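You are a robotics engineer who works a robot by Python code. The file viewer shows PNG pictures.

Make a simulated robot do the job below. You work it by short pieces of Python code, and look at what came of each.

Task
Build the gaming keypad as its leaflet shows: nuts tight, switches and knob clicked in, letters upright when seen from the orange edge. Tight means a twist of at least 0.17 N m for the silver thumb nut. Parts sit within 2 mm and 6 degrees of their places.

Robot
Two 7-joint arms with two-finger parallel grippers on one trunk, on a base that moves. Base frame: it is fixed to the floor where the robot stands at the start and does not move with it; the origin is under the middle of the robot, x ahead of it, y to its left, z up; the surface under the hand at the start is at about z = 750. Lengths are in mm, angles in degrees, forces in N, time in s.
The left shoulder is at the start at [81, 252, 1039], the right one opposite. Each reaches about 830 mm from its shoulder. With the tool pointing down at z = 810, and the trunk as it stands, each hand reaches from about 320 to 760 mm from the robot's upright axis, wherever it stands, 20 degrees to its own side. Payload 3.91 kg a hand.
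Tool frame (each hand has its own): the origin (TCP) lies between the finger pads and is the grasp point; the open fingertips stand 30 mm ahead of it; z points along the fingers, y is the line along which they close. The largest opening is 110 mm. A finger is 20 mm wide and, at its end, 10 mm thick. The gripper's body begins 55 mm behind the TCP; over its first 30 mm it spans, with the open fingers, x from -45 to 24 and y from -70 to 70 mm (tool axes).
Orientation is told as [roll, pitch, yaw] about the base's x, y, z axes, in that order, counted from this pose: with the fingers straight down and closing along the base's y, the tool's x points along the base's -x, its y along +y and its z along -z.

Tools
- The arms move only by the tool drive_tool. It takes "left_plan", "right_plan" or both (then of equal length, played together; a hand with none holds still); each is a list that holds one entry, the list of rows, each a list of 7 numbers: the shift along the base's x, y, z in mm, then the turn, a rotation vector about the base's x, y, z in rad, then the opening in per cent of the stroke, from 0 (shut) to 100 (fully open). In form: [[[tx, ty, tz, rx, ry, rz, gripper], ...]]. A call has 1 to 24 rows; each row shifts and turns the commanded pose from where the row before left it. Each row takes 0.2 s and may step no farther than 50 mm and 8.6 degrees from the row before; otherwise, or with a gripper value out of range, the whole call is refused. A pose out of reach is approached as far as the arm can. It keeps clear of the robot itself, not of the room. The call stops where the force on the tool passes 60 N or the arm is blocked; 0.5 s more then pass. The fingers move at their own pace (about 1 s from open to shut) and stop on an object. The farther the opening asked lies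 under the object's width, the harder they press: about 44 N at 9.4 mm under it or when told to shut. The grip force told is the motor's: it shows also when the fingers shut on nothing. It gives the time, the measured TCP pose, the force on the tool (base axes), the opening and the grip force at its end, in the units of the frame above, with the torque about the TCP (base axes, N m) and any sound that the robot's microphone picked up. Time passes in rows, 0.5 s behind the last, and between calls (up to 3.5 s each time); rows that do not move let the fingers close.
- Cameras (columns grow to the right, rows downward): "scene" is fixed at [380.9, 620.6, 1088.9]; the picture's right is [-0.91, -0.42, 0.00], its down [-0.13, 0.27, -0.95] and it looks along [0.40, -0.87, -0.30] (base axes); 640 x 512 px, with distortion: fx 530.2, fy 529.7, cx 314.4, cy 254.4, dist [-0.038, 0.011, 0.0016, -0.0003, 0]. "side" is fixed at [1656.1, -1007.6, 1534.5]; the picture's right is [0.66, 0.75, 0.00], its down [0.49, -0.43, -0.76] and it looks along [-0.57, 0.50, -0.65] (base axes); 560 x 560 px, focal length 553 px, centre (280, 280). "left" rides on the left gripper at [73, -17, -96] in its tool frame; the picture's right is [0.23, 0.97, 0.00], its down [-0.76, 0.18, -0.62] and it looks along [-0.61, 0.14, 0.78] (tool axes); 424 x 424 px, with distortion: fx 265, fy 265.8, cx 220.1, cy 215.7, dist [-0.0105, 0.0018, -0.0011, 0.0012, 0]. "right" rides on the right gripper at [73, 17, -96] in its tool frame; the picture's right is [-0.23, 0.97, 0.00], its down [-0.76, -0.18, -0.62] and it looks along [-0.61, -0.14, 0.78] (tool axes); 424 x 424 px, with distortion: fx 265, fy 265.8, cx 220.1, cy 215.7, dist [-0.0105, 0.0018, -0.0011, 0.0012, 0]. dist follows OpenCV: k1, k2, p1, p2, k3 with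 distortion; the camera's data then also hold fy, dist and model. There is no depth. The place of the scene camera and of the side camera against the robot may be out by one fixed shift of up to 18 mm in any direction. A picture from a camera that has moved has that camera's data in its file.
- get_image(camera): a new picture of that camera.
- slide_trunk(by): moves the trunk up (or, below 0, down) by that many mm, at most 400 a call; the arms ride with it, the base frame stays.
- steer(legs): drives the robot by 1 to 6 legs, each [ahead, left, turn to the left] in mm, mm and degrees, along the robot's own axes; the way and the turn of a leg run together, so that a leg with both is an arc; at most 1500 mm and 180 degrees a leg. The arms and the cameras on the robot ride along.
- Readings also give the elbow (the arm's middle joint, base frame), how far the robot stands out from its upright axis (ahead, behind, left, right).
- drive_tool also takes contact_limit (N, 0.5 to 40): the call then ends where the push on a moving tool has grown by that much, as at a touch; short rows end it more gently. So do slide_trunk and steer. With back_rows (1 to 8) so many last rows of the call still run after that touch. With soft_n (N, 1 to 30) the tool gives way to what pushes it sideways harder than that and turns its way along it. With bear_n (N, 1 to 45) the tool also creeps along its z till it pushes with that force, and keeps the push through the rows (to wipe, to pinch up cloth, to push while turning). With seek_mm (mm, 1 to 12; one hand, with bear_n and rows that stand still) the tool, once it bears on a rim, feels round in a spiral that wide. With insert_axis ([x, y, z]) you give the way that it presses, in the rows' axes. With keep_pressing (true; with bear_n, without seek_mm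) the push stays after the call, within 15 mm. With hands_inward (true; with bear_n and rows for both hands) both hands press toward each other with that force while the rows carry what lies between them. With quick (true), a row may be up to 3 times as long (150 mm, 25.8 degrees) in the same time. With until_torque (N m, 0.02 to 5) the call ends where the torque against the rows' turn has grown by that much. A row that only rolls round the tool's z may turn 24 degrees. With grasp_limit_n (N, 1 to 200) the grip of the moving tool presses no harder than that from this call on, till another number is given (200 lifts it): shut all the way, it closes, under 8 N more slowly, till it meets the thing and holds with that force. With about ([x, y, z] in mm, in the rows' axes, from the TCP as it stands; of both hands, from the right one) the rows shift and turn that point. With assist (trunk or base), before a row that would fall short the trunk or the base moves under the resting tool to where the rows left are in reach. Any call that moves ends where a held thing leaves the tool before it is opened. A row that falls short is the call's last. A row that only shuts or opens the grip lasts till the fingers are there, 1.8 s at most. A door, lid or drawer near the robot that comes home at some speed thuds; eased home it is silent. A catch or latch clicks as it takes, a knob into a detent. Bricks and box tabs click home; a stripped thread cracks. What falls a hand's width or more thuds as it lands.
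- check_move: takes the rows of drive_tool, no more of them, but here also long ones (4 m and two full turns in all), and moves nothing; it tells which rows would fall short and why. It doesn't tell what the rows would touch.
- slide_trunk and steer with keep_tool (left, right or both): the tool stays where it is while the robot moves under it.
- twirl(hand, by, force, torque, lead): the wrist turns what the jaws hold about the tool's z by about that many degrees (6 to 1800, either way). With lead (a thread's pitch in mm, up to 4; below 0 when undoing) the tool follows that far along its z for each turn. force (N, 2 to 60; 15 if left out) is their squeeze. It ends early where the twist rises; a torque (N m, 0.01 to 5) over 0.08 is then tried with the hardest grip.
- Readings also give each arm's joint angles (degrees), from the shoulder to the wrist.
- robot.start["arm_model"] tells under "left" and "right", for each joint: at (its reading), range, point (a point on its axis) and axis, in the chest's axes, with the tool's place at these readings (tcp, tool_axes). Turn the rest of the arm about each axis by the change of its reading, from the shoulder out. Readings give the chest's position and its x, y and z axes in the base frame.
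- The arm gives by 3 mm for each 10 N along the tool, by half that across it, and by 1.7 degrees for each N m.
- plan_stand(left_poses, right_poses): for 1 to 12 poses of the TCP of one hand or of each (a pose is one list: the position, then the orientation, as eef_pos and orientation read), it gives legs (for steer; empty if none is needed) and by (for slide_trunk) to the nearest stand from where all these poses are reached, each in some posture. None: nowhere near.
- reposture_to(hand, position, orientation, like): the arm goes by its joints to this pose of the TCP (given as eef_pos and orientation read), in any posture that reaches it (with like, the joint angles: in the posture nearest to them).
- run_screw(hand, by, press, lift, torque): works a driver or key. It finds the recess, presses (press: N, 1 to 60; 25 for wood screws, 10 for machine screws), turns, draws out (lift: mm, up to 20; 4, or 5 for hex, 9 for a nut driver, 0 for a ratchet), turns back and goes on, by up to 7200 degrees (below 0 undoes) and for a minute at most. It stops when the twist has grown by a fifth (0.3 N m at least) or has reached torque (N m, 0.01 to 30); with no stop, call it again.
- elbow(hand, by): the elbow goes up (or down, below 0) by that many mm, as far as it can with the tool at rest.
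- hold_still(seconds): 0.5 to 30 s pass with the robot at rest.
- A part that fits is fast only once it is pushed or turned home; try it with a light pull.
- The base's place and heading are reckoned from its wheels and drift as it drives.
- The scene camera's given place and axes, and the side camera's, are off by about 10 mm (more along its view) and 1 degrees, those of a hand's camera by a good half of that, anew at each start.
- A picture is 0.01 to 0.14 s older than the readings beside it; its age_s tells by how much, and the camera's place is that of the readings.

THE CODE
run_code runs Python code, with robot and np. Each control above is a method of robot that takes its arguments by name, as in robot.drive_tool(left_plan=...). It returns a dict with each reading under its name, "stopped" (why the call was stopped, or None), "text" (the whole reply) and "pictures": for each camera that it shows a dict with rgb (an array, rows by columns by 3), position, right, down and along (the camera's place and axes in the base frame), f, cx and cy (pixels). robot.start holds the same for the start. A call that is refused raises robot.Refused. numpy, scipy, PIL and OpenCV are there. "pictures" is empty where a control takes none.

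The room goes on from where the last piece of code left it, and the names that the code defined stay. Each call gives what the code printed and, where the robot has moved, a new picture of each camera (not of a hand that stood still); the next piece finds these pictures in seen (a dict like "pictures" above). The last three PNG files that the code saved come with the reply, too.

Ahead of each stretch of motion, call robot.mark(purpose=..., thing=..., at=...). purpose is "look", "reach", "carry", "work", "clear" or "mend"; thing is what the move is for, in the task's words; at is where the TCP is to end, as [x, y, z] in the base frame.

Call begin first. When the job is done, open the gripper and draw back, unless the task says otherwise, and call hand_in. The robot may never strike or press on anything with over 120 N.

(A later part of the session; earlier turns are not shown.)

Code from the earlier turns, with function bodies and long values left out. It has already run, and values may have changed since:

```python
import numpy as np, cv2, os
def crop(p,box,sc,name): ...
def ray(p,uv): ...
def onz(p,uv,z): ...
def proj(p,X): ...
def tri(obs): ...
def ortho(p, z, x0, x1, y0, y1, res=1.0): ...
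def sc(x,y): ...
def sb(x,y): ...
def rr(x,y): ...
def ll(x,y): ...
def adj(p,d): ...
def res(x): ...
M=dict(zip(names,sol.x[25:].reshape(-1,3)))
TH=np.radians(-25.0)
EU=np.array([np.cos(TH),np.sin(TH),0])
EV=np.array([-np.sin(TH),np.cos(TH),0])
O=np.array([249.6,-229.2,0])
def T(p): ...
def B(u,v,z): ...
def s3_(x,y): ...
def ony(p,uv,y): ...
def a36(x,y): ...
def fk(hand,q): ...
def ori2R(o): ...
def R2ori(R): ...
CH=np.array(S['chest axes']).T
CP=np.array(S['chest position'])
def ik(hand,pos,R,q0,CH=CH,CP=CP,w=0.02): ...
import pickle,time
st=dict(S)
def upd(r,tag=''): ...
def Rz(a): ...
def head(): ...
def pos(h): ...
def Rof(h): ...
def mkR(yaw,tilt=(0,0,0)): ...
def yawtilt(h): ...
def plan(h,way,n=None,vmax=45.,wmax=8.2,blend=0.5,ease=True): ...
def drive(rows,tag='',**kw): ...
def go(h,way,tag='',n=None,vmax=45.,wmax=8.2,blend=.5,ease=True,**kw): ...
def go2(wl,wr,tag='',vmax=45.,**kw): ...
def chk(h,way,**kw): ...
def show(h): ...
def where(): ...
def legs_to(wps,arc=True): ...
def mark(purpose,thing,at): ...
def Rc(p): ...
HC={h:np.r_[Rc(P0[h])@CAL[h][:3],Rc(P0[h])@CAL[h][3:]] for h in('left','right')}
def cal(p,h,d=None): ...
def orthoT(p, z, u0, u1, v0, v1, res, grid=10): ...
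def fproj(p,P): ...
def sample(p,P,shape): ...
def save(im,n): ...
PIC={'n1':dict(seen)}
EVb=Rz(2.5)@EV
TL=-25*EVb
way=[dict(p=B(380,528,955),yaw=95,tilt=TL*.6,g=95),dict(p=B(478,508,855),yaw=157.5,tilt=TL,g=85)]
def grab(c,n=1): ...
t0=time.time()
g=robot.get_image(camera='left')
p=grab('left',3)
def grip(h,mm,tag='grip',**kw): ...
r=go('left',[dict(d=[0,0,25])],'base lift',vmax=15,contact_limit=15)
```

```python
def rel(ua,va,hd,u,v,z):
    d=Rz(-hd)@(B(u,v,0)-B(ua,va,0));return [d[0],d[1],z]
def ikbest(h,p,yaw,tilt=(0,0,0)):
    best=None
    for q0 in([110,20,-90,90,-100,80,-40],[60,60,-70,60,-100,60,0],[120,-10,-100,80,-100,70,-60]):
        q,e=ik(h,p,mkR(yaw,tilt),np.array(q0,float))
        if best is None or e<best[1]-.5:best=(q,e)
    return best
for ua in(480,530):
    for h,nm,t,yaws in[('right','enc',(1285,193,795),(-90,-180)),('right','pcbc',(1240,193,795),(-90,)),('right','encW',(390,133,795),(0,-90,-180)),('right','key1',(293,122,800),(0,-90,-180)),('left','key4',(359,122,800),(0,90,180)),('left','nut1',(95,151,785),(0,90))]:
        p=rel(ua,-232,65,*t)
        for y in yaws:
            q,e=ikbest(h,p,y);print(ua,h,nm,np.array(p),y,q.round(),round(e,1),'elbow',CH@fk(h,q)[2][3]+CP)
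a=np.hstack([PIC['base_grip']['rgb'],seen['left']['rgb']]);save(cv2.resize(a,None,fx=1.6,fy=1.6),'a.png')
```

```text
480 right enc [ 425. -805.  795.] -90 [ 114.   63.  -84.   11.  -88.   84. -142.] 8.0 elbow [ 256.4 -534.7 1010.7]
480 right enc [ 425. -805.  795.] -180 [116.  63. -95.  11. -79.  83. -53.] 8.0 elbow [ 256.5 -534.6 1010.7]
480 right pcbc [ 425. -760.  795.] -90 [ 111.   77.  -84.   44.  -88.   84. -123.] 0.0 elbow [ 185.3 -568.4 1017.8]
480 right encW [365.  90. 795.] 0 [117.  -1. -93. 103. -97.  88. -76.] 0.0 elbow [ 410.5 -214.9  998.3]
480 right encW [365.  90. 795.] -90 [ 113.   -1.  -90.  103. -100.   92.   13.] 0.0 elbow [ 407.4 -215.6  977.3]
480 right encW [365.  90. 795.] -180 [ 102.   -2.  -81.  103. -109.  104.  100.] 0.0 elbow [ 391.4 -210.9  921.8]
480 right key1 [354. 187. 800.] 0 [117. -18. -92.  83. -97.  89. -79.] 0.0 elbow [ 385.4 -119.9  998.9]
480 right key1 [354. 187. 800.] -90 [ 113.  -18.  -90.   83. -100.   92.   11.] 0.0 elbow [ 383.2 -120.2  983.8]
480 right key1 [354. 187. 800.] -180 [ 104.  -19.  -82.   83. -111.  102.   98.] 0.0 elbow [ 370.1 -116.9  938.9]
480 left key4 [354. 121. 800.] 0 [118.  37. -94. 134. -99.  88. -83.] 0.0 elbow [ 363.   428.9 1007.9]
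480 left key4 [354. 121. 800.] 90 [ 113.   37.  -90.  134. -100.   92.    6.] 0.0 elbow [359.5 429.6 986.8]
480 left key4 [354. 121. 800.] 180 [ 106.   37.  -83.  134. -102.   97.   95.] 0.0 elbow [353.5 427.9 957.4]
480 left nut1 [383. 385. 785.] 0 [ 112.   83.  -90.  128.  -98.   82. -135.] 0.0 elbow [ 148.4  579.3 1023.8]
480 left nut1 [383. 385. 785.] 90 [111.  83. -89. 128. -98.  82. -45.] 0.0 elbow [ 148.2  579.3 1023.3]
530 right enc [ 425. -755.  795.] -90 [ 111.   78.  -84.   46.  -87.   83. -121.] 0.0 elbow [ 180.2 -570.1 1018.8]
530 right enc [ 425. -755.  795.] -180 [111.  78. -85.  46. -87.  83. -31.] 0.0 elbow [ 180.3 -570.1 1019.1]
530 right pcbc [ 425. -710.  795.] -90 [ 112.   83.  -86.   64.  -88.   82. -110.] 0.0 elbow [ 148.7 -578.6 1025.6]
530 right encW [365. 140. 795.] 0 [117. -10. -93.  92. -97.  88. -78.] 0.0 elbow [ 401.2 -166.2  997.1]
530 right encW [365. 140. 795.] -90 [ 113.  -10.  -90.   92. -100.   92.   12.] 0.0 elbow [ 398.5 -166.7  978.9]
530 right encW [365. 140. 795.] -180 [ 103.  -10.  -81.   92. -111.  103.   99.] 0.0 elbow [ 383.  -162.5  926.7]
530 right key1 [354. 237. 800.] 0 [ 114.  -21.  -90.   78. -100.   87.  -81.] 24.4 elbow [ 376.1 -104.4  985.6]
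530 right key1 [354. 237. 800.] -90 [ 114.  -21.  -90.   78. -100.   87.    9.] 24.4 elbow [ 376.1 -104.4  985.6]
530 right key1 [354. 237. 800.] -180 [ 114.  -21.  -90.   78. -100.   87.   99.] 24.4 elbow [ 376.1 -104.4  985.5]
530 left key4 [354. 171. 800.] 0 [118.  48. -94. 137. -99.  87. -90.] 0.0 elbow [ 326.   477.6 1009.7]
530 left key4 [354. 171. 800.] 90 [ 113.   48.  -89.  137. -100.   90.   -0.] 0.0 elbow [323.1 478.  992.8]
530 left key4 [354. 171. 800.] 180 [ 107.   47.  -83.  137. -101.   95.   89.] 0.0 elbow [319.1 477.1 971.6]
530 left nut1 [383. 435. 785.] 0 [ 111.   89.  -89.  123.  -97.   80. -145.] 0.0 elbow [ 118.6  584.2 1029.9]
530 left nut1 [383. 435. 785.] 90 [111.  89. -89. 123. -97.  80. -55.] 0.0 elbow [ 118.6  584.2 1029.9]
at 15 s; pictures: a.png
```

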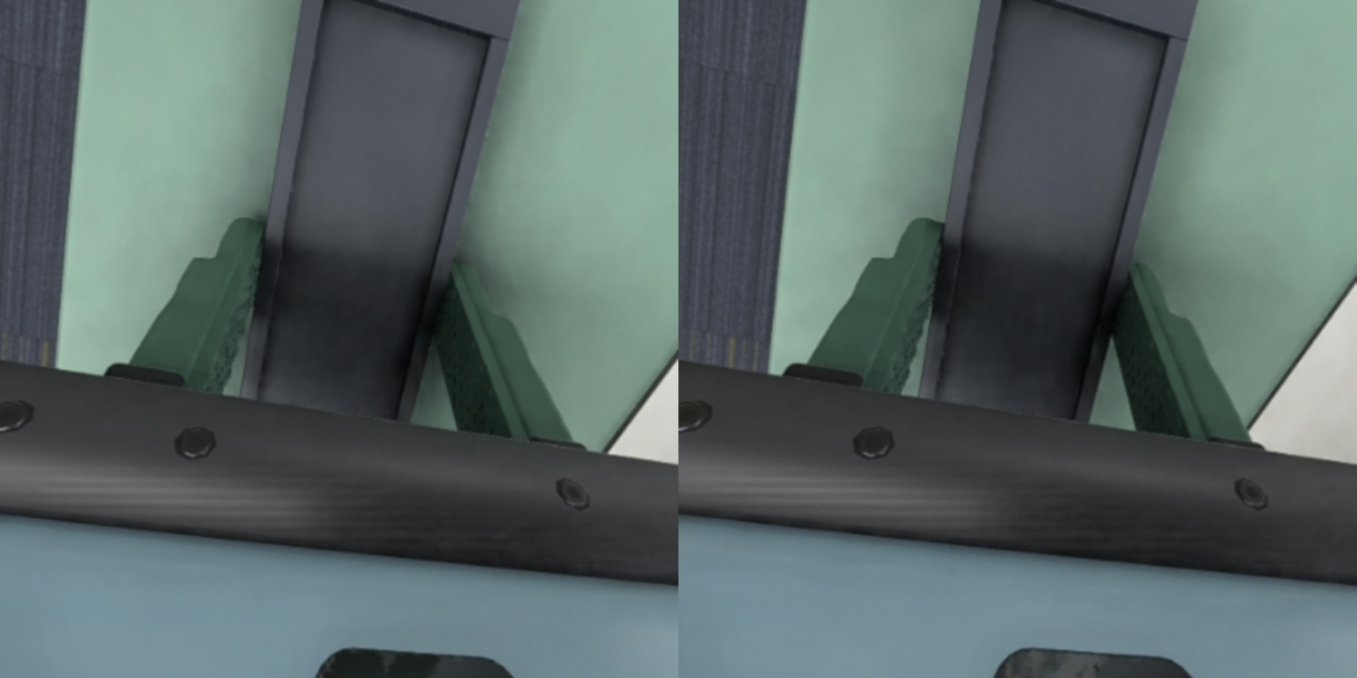

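```python
def RB(x,y,z):
    a,b,h=st['robot x, y, heading'];return np.array([a,b,0])+Rz(h)@np.array([x,y,z],float)
mark('carry','keypad base',B(342,128,783))
hd=head();TL2=-25*(Rz(hd-65)@EV)
way=[dict(p=B(470,512,865),r=40),dict(p=B(300,512,870),yaw=135,tilt=-25*(Rz(-20)@EV)),dict(p=RB(378,228,865),yaw=hd+90,tilt=TL2)]
print(chk('left',way))
r=go('left',way,'base in',vmax=40,wmax=7);show('left')
lg=legs_to([(-310,0,-10),(-215,-215,25),(30,-310,65),(570,-255,65)]);print(np.array(lg))
if not r['stopped']:
    r=upd(robot.steer(legs=lg),'steer');print(r['stopped']);where();show('left');show('right')
```

```text
every row is in reach
left uvz [135.6 501.9 864.2] yaw 71.6 tilt [-23.9   8. ] F [0.0, -0.2, -4.0] Tq [0.06, -0.02, 0.03] gap 57.9 grip 44.5 q [125.1, 73.9, -91.8, 135.3, -77.2, 67.5, -31.3] elbow [ -75.6  816.8 1037.2]
[[-138.8 -212.8    8.5]
 [ -36.  -236.    35. ]
 [  -5.6 -268.1   40. ]
 [  55.  -540.     0. ]]
stopped in leg 1: the robot was blocked (the scanner: something stands in the base's way); the commanded pose is now the measured one
robot uv [-213.8  229.2] heading -18.1 chest [216.0, 49.3, 1046.8] out [439.0, 316.0, 629.0, 486.0]
left uvz [133.7 500.8 863.3] yaw 71.8 tilt [-24.   8.] F [0.5, -0.2, -5.4] Tq [0.12, -0.04, -0.02] gap 57.9 grip 44.2 q [125.1, 73.9, -91.8, 135.2, -77.2, 67.5, -31.2] elbow [ -78.6  814.  1033.9]
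right uvz [ 139.1  131.8 1058.7] yaw -18.2 tilt [0. 0.] F [-0.5, 0.4, -0.2] Tq [-0.02, -0.01, -0.02] gap 109.8 grip 0.1 q [133.5, 32.6, -56.7, 124.7, -58.7, 115.3, -78.2] elbow [ 202.1 -133.2 1103.9]
at 22 s; pictures: scene, left, side
```

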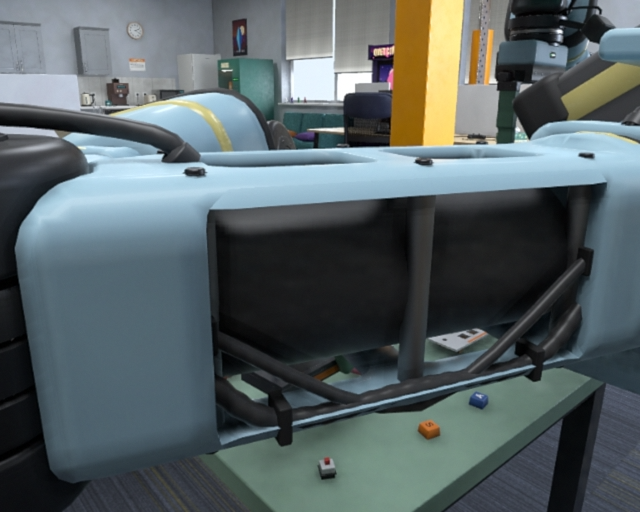

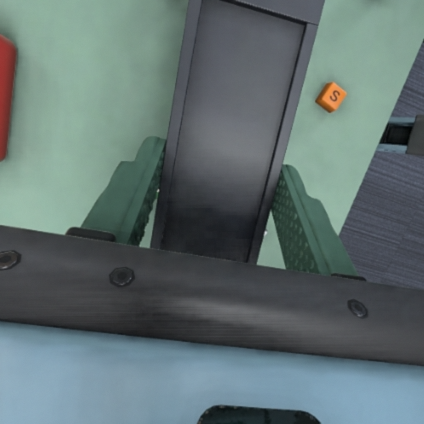

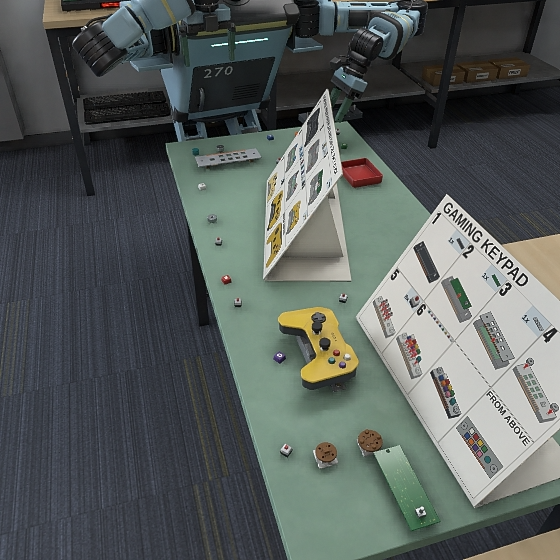

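```python
lg=legs_to([(-370,215,-18.1),(-390,-30,-10),(-270,-290,27),(40,-390,65),(570,-270,65)]);print(np.array(lg))
r=upd(robot.steer(legs=lg),'steer');print(r['stopped']);where();show('left');show('right')
```

```text
[[-156.8    4.6    0. ]
 [ -66.2 -236.9    8.1]
 [ -44.2 -288.    37. ]
 [   6.5 -331.7   38. ]
 [ 120.  -530.     0. ]]
None
robot uv [ 583.3 -265.4] heading 65.0 chest [691.5, -657.6, 1047.9] out [439.0, 316.0, 629.0, 486.0]
left uvz [351.4 109.4 863.4] yaw 155.3 tilt [-10.5 -22.9] F [-0.9, 0.0, -5.7] Tq [0.01, 0.12, 0.02] gap 57.9 grip 44.4 q [125.1, 73.9, -91.8, 135.2, -77.2, 67.5, -31.2] elbow [  15.4  -66.7 1038. ]
right uvz [ 719.1   72.4 1059.8] yaw 65.2 tilt [0. 0.] F [0.1, 0.3, -0.3] Tq [0.01, 0.03, -0.01] gap 109.8 grip 0.0 q [133.5, 32.6, -56.7, 124.7, -58.7, 115.3, -78.2] elbow [ 990.1  105.6 1102.5]
at 36 s; pictures: scene, right, left, side
```

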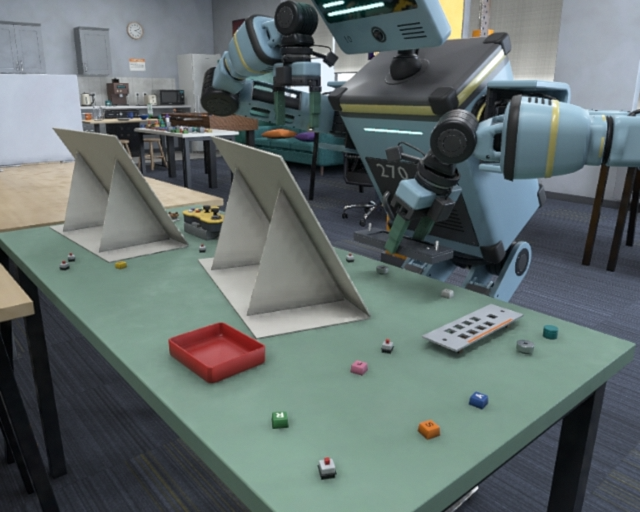

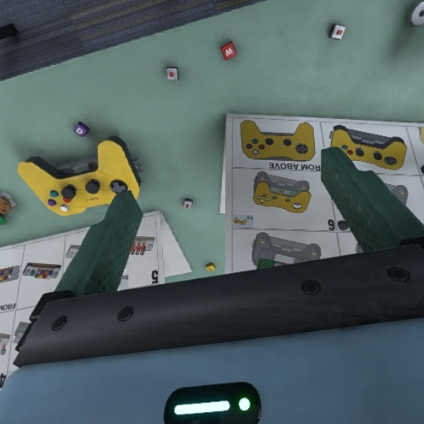

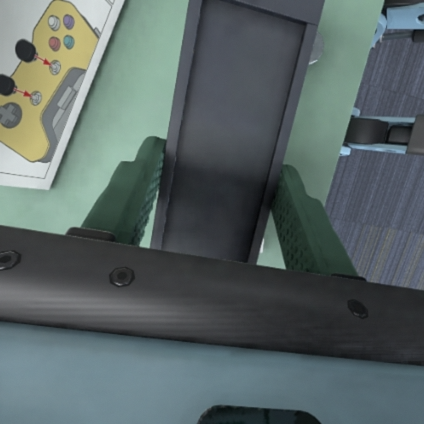

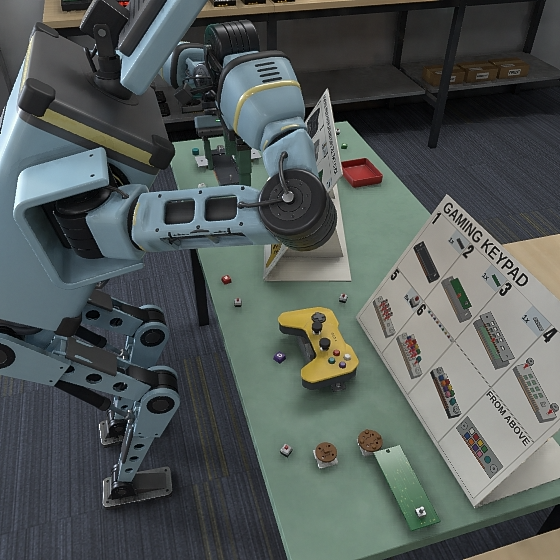

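```python
MT={k:T(v) for k,v in M.items()}
O0=O.copy();TH0=TH
def setframe(o,th):
    global O,TH,EU,EV
    O=np.array([o[0],o[1],0.]);TH=th;EU=np.array([np.cos(th),np.sin(th),0]);EV=np.array([-np.sin(th),np.cos(th),0])
def T0(p): p=np.array(p,float)-O0; return Rz(-np.degrees(TH0))@p
def B0(u,v,z): return O0+Rz(np.degrees(TH0))@np.array([u,v,z],float)
def relocate(pairs,apply=True):
    # pairs: (table uv, odometry xy)
    A=np.array([a[:2] for a,b in pairs]);Bq=np.array([b[:2] for a,b in pairs]);a=A-A.mean(0);b=Bq-Bq.mean(0)
    th=np.arctan2((a[:,0]*b[:,1]-a[:,1]*b[:,0]).sum(),(a*b).sum());R=Rz(np.degrees(th))[:2,:2]
    o=Bq.mean(0)-R@A.mean(0);print('frame',o,np.degrees(th),'res',(Bq-(A@R.T+o)).round(1).tolist())
    if apply:setframe(o,th)
pr=grab('right',3);PIC['r1']=pr;c=cal(pr,'right')
crop(pr,(0,0,424,290),3.3,'a.png')
save(orthoT(c,760,450,1100,-30,480,.6,50),'b.png')
```

```text
at 36 s; pictures: a.png, b.png
```

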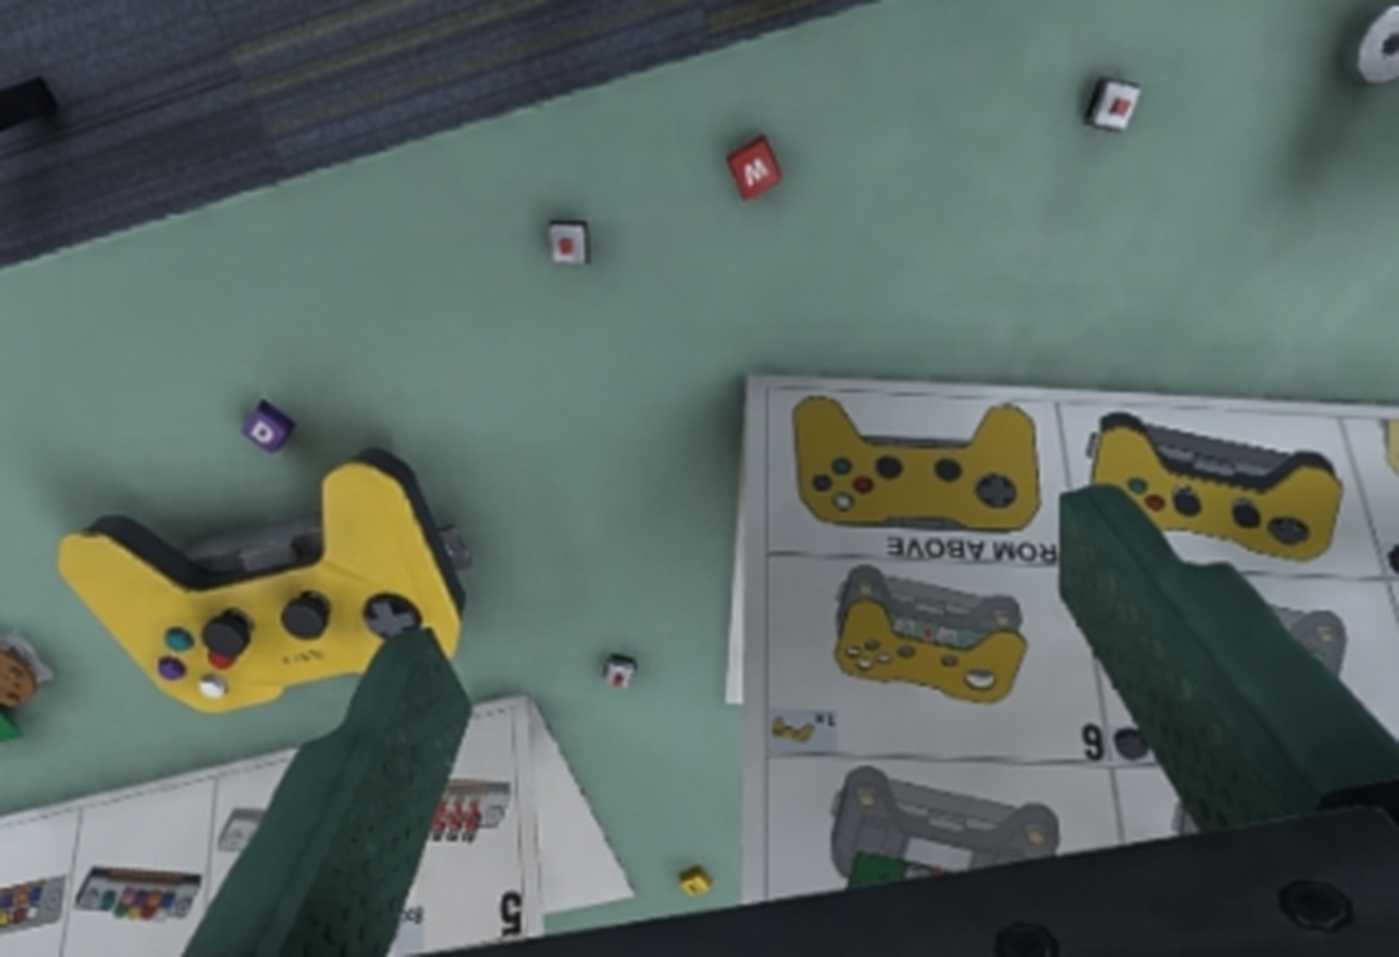

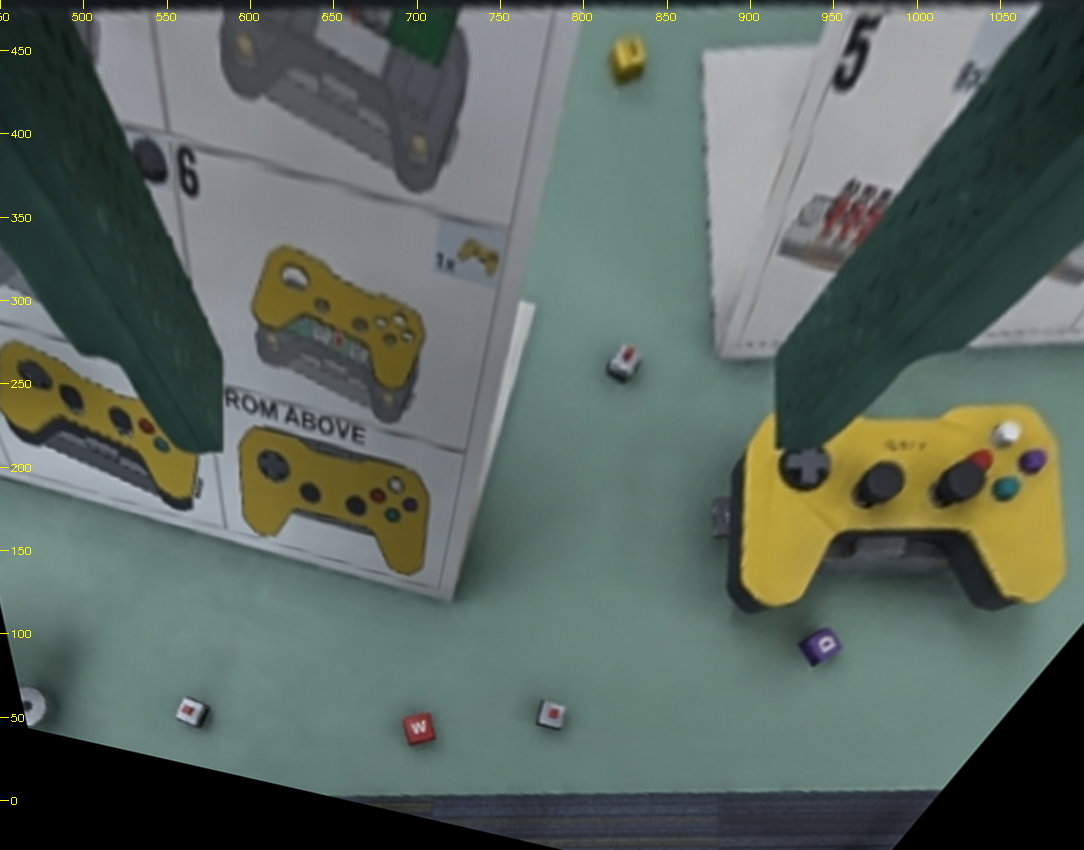

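```python
def px(x,y,s,x0=0,y0=0): return (x0+(x+.5)/s-.5,y0+(y+.5)/s-.5)
prs=[(MT[n],onz(c,px(x,y,3.3),z)) for n,x,y,z in[('s3',1121,107,765),('s4',566,246,765),('red',756,172,759),('purple',262,432,759),('s5',617,680,765),('nut2',1392,45,760),('l1ff',748,376,751),('l2nf',527,696,750)]]
relocate(prs)
where()
yawU=np.degrees(TH)+180
mark('carry','keypad base',B(342,128,782))
r=go('left',[dict(p=B(342,128,830),yaw=yawU,tilt=-25*EV,r=25),dict(p=B(342,128,790))],'base to W',vmax=25);show('left')
r=go('left',[dict(d=[0,0,-12])],'base touch',vmax=3,contact_limit=6);show('left')
```

```text
frame [ 259.1 -234.8] -24.55101587957645 res [[-0.4, -0.5], [-0.0, -0.2], [-1.7, 1.0], [-1.1, 1.6], [-2.3, 0.1], [0.2, -0.6], [2.1, -0.4], [3.4, -1.1]]
robot uv [ 570.3 -268.8] heading 65.0 chest [691.5, -657.6, 1047.9] out [439.0, 316.0, 629.0, 486.0]
left uvz [343.4 127.2 790.1] yaw 155.3 tilt [-10.5 -22.9] F [0.2, 0.4, -5.6] Tq [0.03, 0.09, 0.0] gap 57.9 grip 43.5 q [115.5, 70.1, -95.9, 129.3, -86.6, 59.9, -34.6] elbow [  15.9  -46.3 1014.3]
STOPPED: stopped in row 6 (left hand): the force on the tool changed by as much as was asked; the commanded pose now lies on the row's line, as far along as the tool got
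left uvz [342.2 128.7 783.3] yaw 155.2 tilt [-10.5 -22.8] F [1.2, -0.3, -2.1] Tq [0.14, 0.18, 0.01] gap 57.9 grip 43.7 q [114.4, 70.1, -96.1, 129.0, -87.8, 59.3, -34.8] elbow [  14.6  -46.4 1014.1]
at 39 s; pictures: scene, left, side
```

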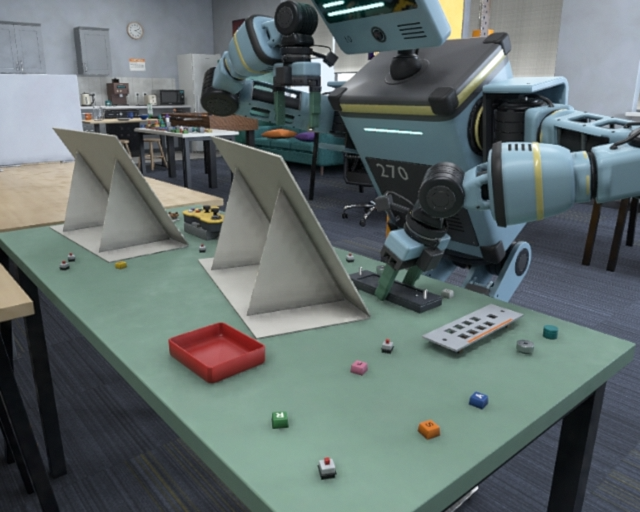

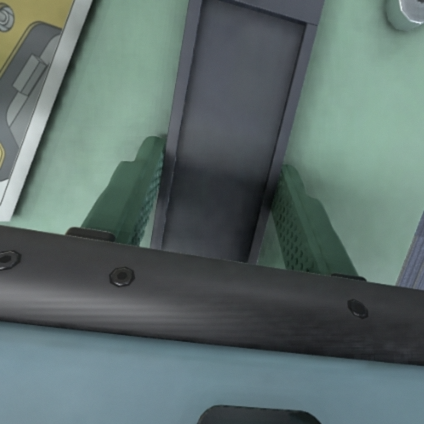

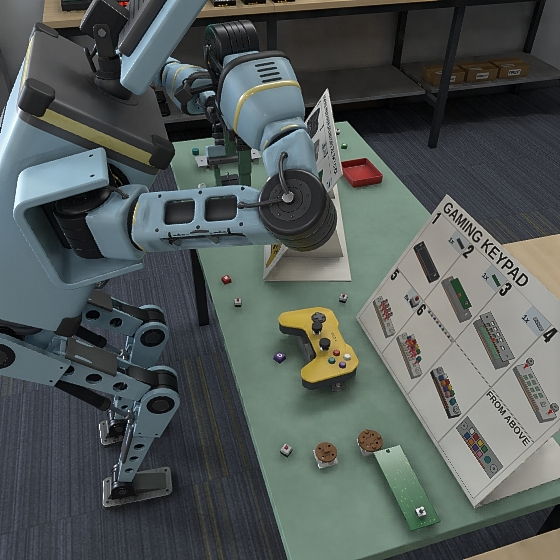

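```python
mark('clear','keypad base',B(292,150,900))
r=drive({'left':[[0,0,-1,0,0,0,0],[0,0,0,0,0,0,70.]]},'release base');show('left')
PIC['base_rel']=grab('left',2)
hd=head()
mark('reach','green circuit board',B(1285,193,795))
wl=[dict(d=list(-50*(mkR(yawU,-25*EV)[:,2])),r=20),dict(p=B(292,150,905),yaw=hd+1.5,tilt=(0,0,0),g=80)]
wr=[dict(p=B(1020,100,990),yaw=hd-45,g=80),dict(p=B(1215,170,900),yaw=hd-90,g=50)]
print(chk('right',wr+[dict(p=B(1285,193,795))]))
r=go2(wl,wr,'to pcb');show('left');show('right')
pr=grab('right',3);PIC['pcb_view']=pr;c=cal(pr,'right')
pl=grab('left',3);PIC['l_wait']=pl
save(orthoT(c,762,1120,1340,100,290,.18,10),'a.png')
crop(pr,(0,0,424,290),3.3,'b.png')
```

```text
left uvz [343.9 126.3 783. ] yaw 155.2 tilt [-10.5 -22.8] F [-0.2, -0.3, 0.1] Tq [0.01, 0.0, 0.0] gap 76.9 grip 0.0 q [114.4, 70.0, -96.1, 129.2, -87.9, 59.3, -34.6] elbow [  14.6  -46.4 1014.1]
every row is in reach
left uvz [291.7 150.6 905.1] yaw 66.8 tilt [0. 0.] F [0.3, -0.6, -0.7] Tq [0.02, -0.02, 0.01] gap 80.2 grip 0.2 q [131.4, 63.6, -88.6, 126.0, -82.1, 94.7, -115.7] elbow [  31.3  -15.6 1066.1]
right uvz [1217.5  169.9  897.4] yaw -25.0 tilt [0.1 0.2] F [-0.3, -0.9, -0.1] Tq [-0.01, -0.03, 0.01] gap 49.7 grip 0.0 q [118.8, 84.2, -76.2, 77.3, -92.3, 98.7, -96.8] elbow [1150.1 -129.7 1043.4]
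at 44 s; pictures: scene, right, left, side, a.png, b.png
```

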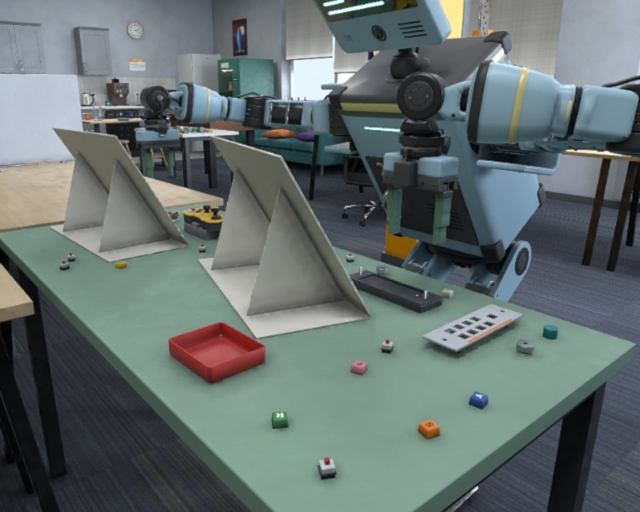

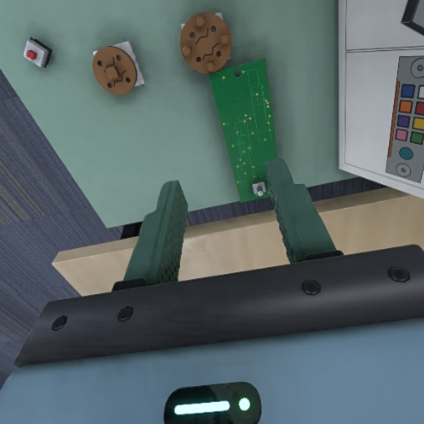

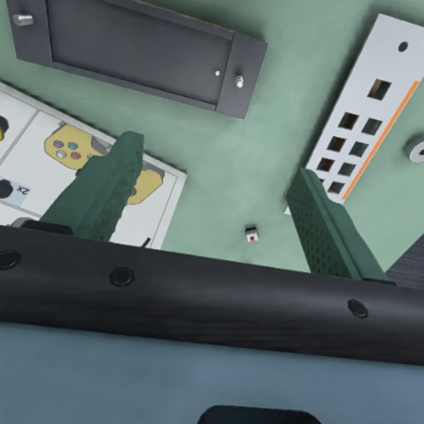

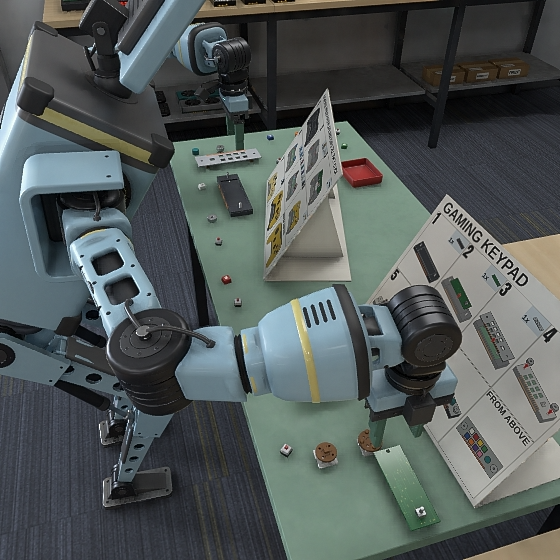

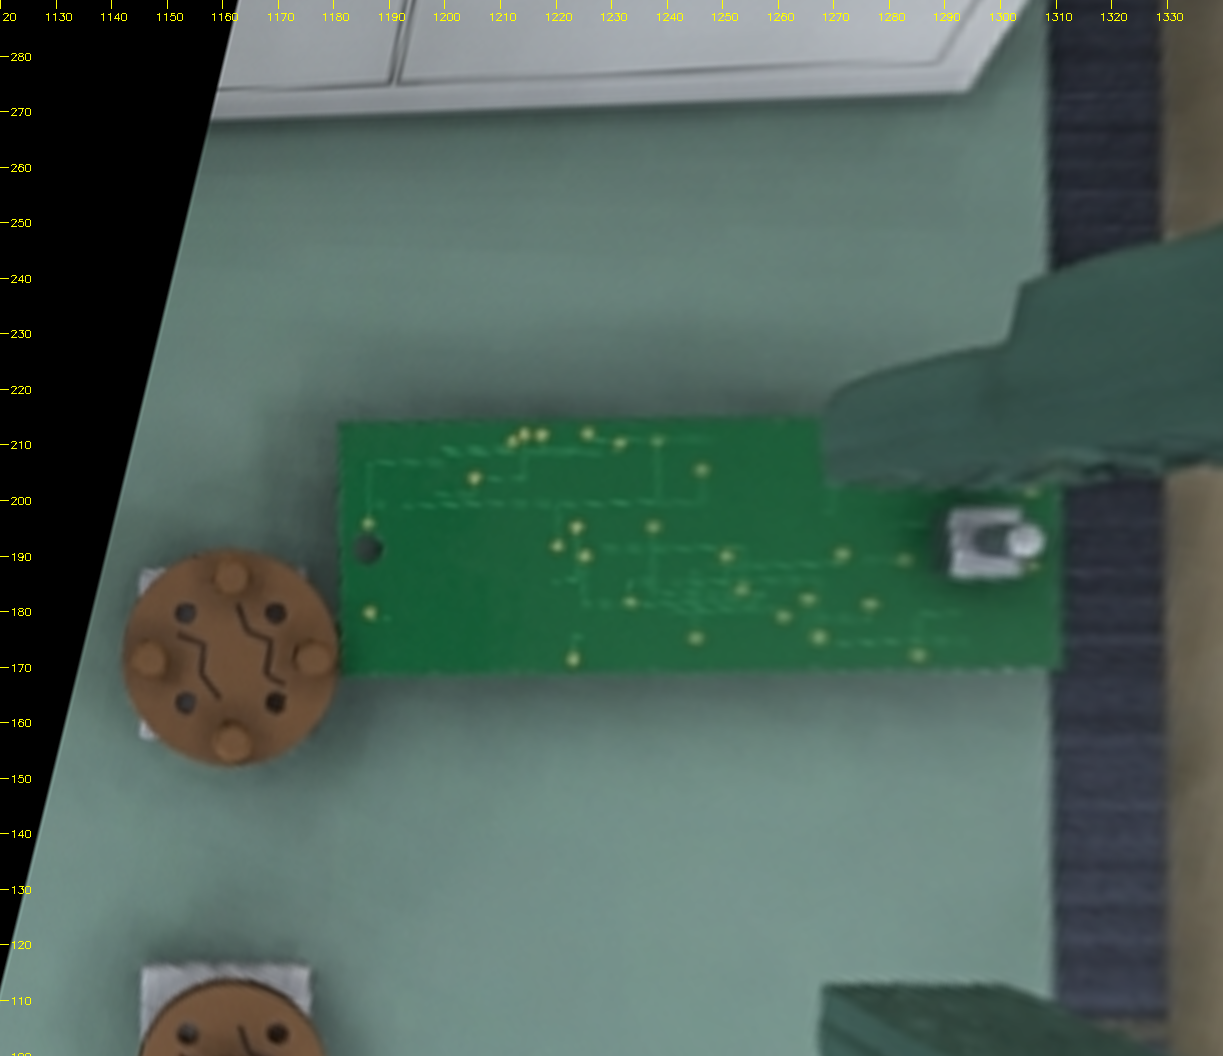

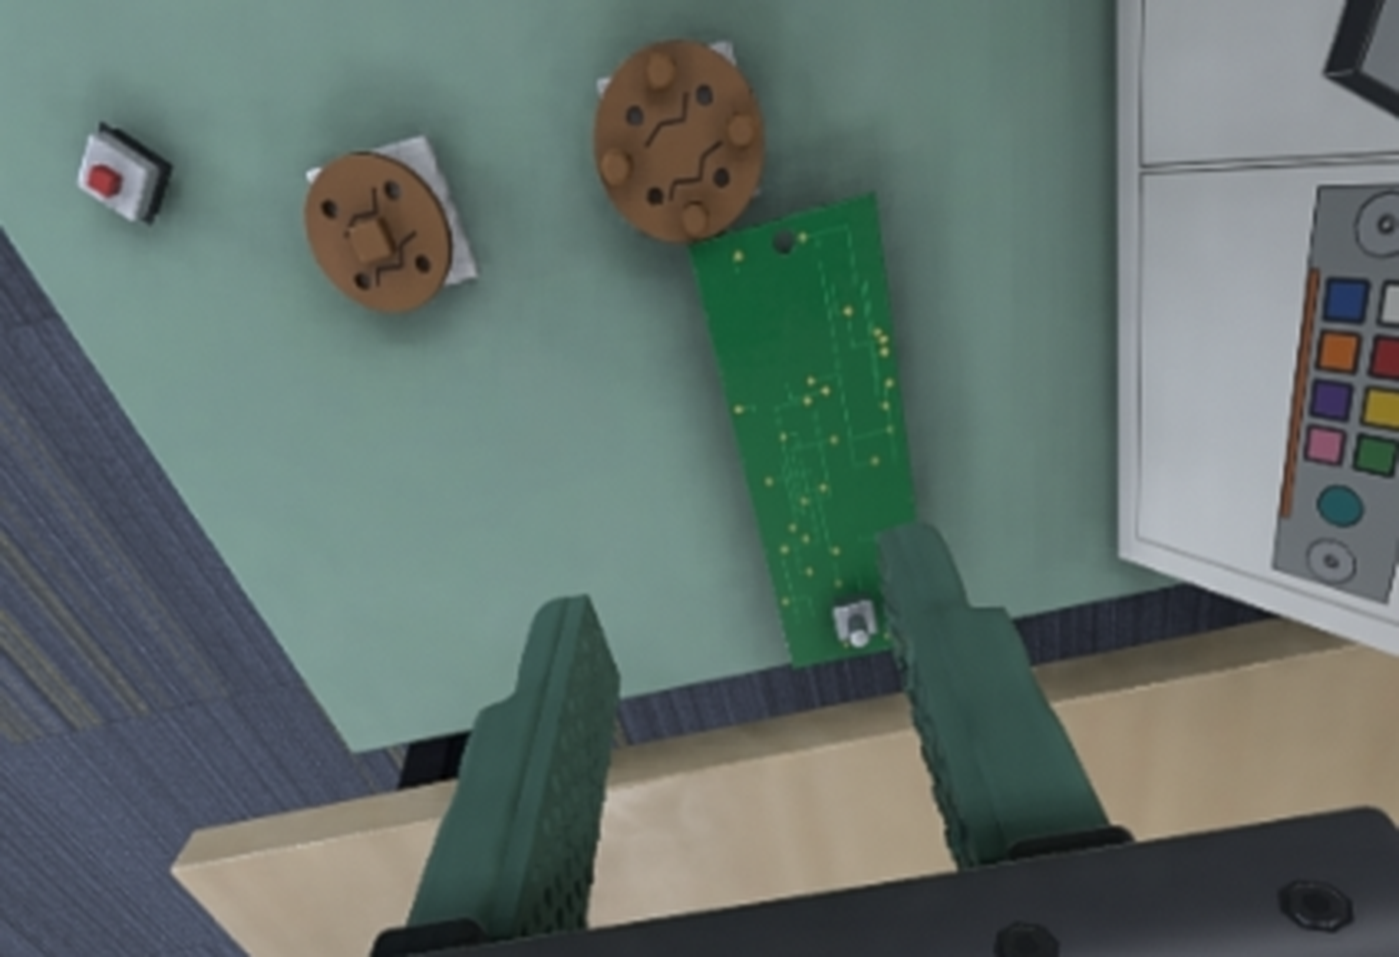

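```python
ps=grab('side',3);crop(ps,(360,435,460,540),10,'a.png')
yawP=np.degrees(TH)+0.7
r=go('right',[dict(p=B(1293,192.3,835),yaw=yawP,tilt=(0,0,0),g=30)],'pcb pre',vmax=35);show('right')
pr=grab('right',3);PIC['pcb_pre']=pr;c=cal(pr,'right')
save(orthoT(c,762,1200,1340,140,250,.12,10),'b.png')
crop(pr,(130,0,320,240),5,'c.png')
```

```text
right uvz [1292.7  193.5  837.2] yaw -23.8 tilt [-0.3  0. ] F [-0.3, 0.0, -0.9] Tq [-0.01, 0.04, 0.02] gap 30.1 grip 0.1 q [113.8, 73.8, -77.5, 49.0, -94.2, 90.7, -116.2] elbow [1132.7  -70.7 1027.1]
at 45 s; pictures: scene, right, side, a.png, b.png, c.png
```

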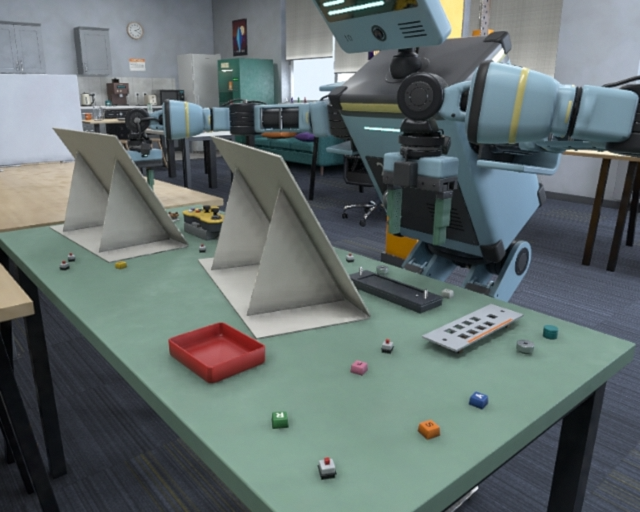

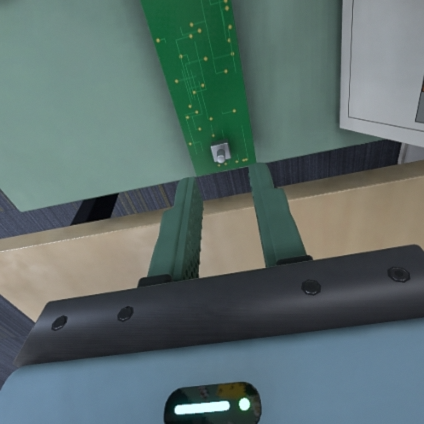

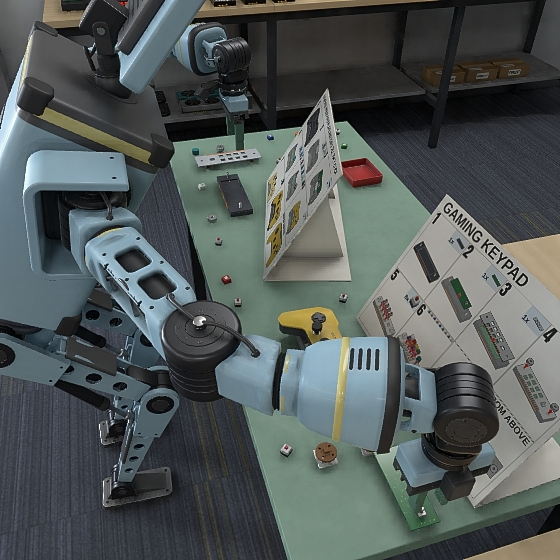

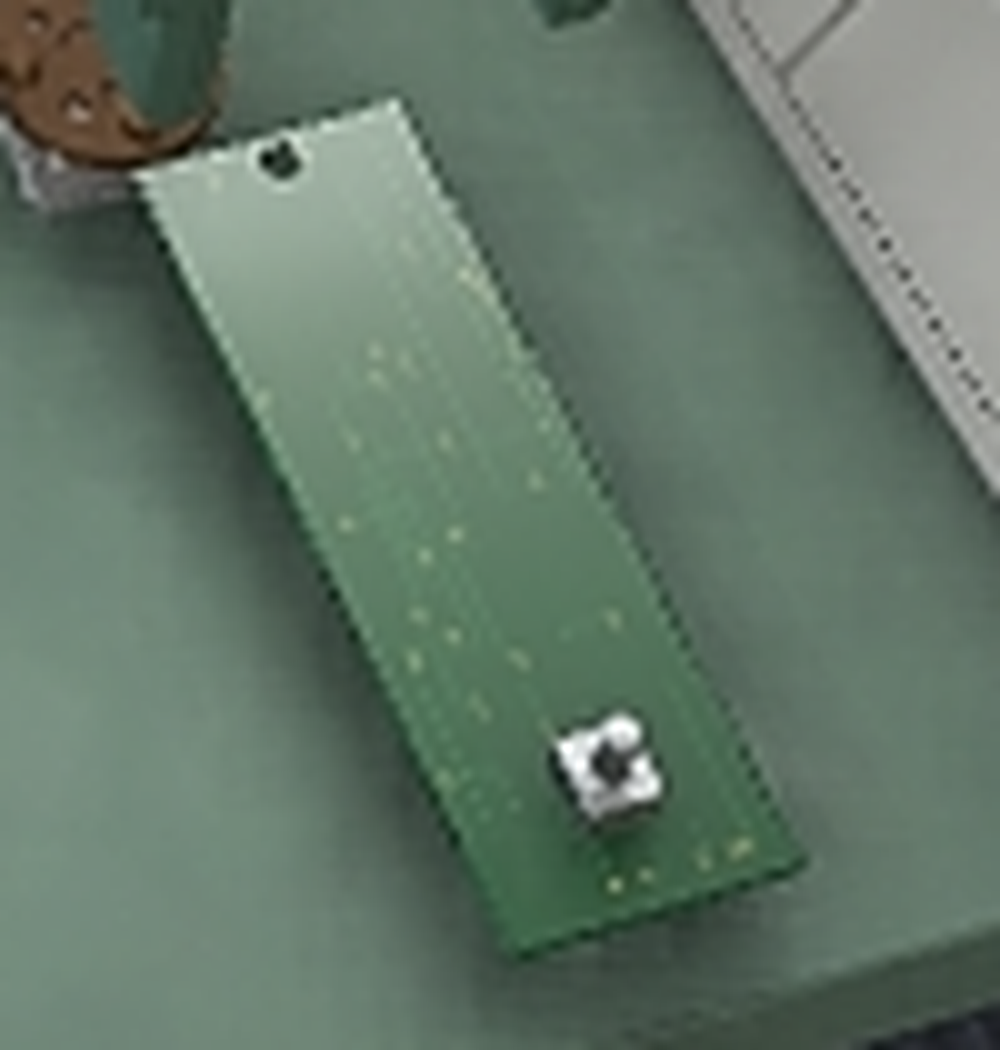

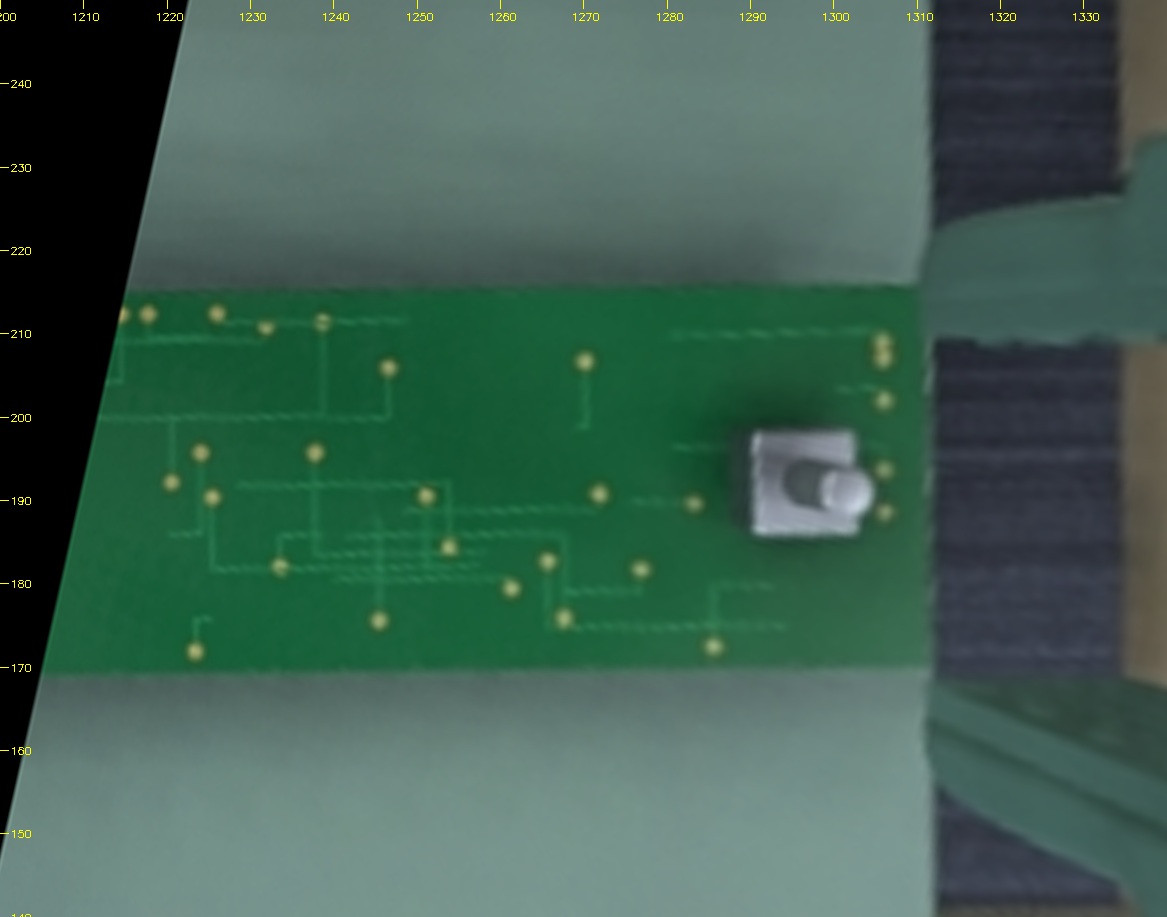

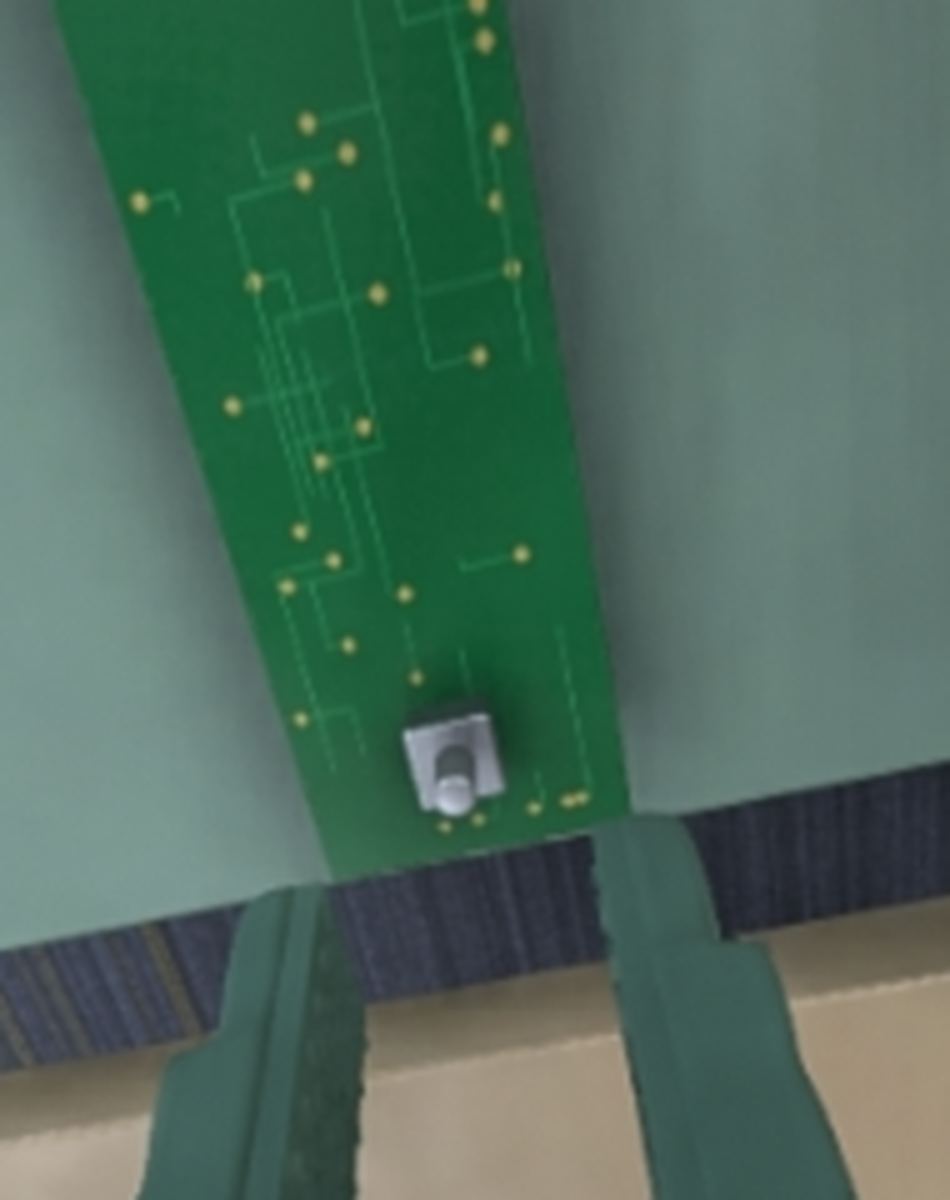

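```python
NOM={'left':(np.array([73,-17,-96.]),),'right':(np.array([73,17,-96.]),)}
def toolpose(p,h):
    # exact TCP pose from the nominal camera data
    return p['tcp'],p['R']
def tp(p,pts): return np.array(pts,float)@p['R'].T+p['tcp']
def zoom(p,box,s):
    x0,y0,x1,y1=box;Mx=np.array([[s,0,(-x0+.5)*s-.5],[0,s,(-y0+.5)*s-.5]],float)
    return cv2.warpAffine(p['rgb'],Mx,(int((x1-x0)*s),int((y1-y0)*s)),flags=cv2.INTER_CUBIC)
def zpt(q,box,s): return (np.array(q,float)-box[:2]+.5)*s-.5
def poly(im,c,P,box,s,col=(255,255,0),closed=True):
    q=zpt(fproj(c,P),np.array(box),s);cv2.polylines(im,[np.round(q*16).astype(np.int32)],closed,col,1,cv2.LINE_AA,4)
def fingerview(p,h,gap,s=8,d=None):
    c=cal(p,h,d);ims=[]
    for sg in(-1,1):
        P=tp(p,[[10,sg*gap/2,0],[10,sg*gap/2,30],[-10,sg*gap/2,30],[-10,sg*gap/2,0]])
        m=fproj(c,tp(p,[[3,sg*(gap/2+3),27]]))[0].round().astype(int);box=(m[0]-25,m[1]-25,m[0]+25,m[1]+25)
        im=zoom(p,box,s);im=np.clip(im*1.5,0,255).astype(np.uint8);poly(im,c,P,box,s,closed=False);cv2.putText(im,str(box[:2]),(3,12),0,.4,(255,0,0),1);ims.append(im)
    return np.hstack(ims)
print(HC)
save(np.vstack([fingerview(PIC['r1'],'right',109.8),fingerview(PIC['pcb_view'],'right',49.7),fingerview(PIC['pcb_pre'],'right',30.1)]),'a.png')
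save(np.vstack([fingerview(PIC['base_pre'],'left',85),fingerview(PIC['l_wait'],'left',80.2),fingerview(PIC['base_grip'],'left',57.9)]),'b.png')
```

```text
{'left': array([ 0.5,  3.7,  4. , -0.4,  0.2, -0.1]), 'right': array([-1.6,  0.3, -7.2,  0. ,  0.3,  0.1])}
at 45 s; pictures: a.png, b.png
```

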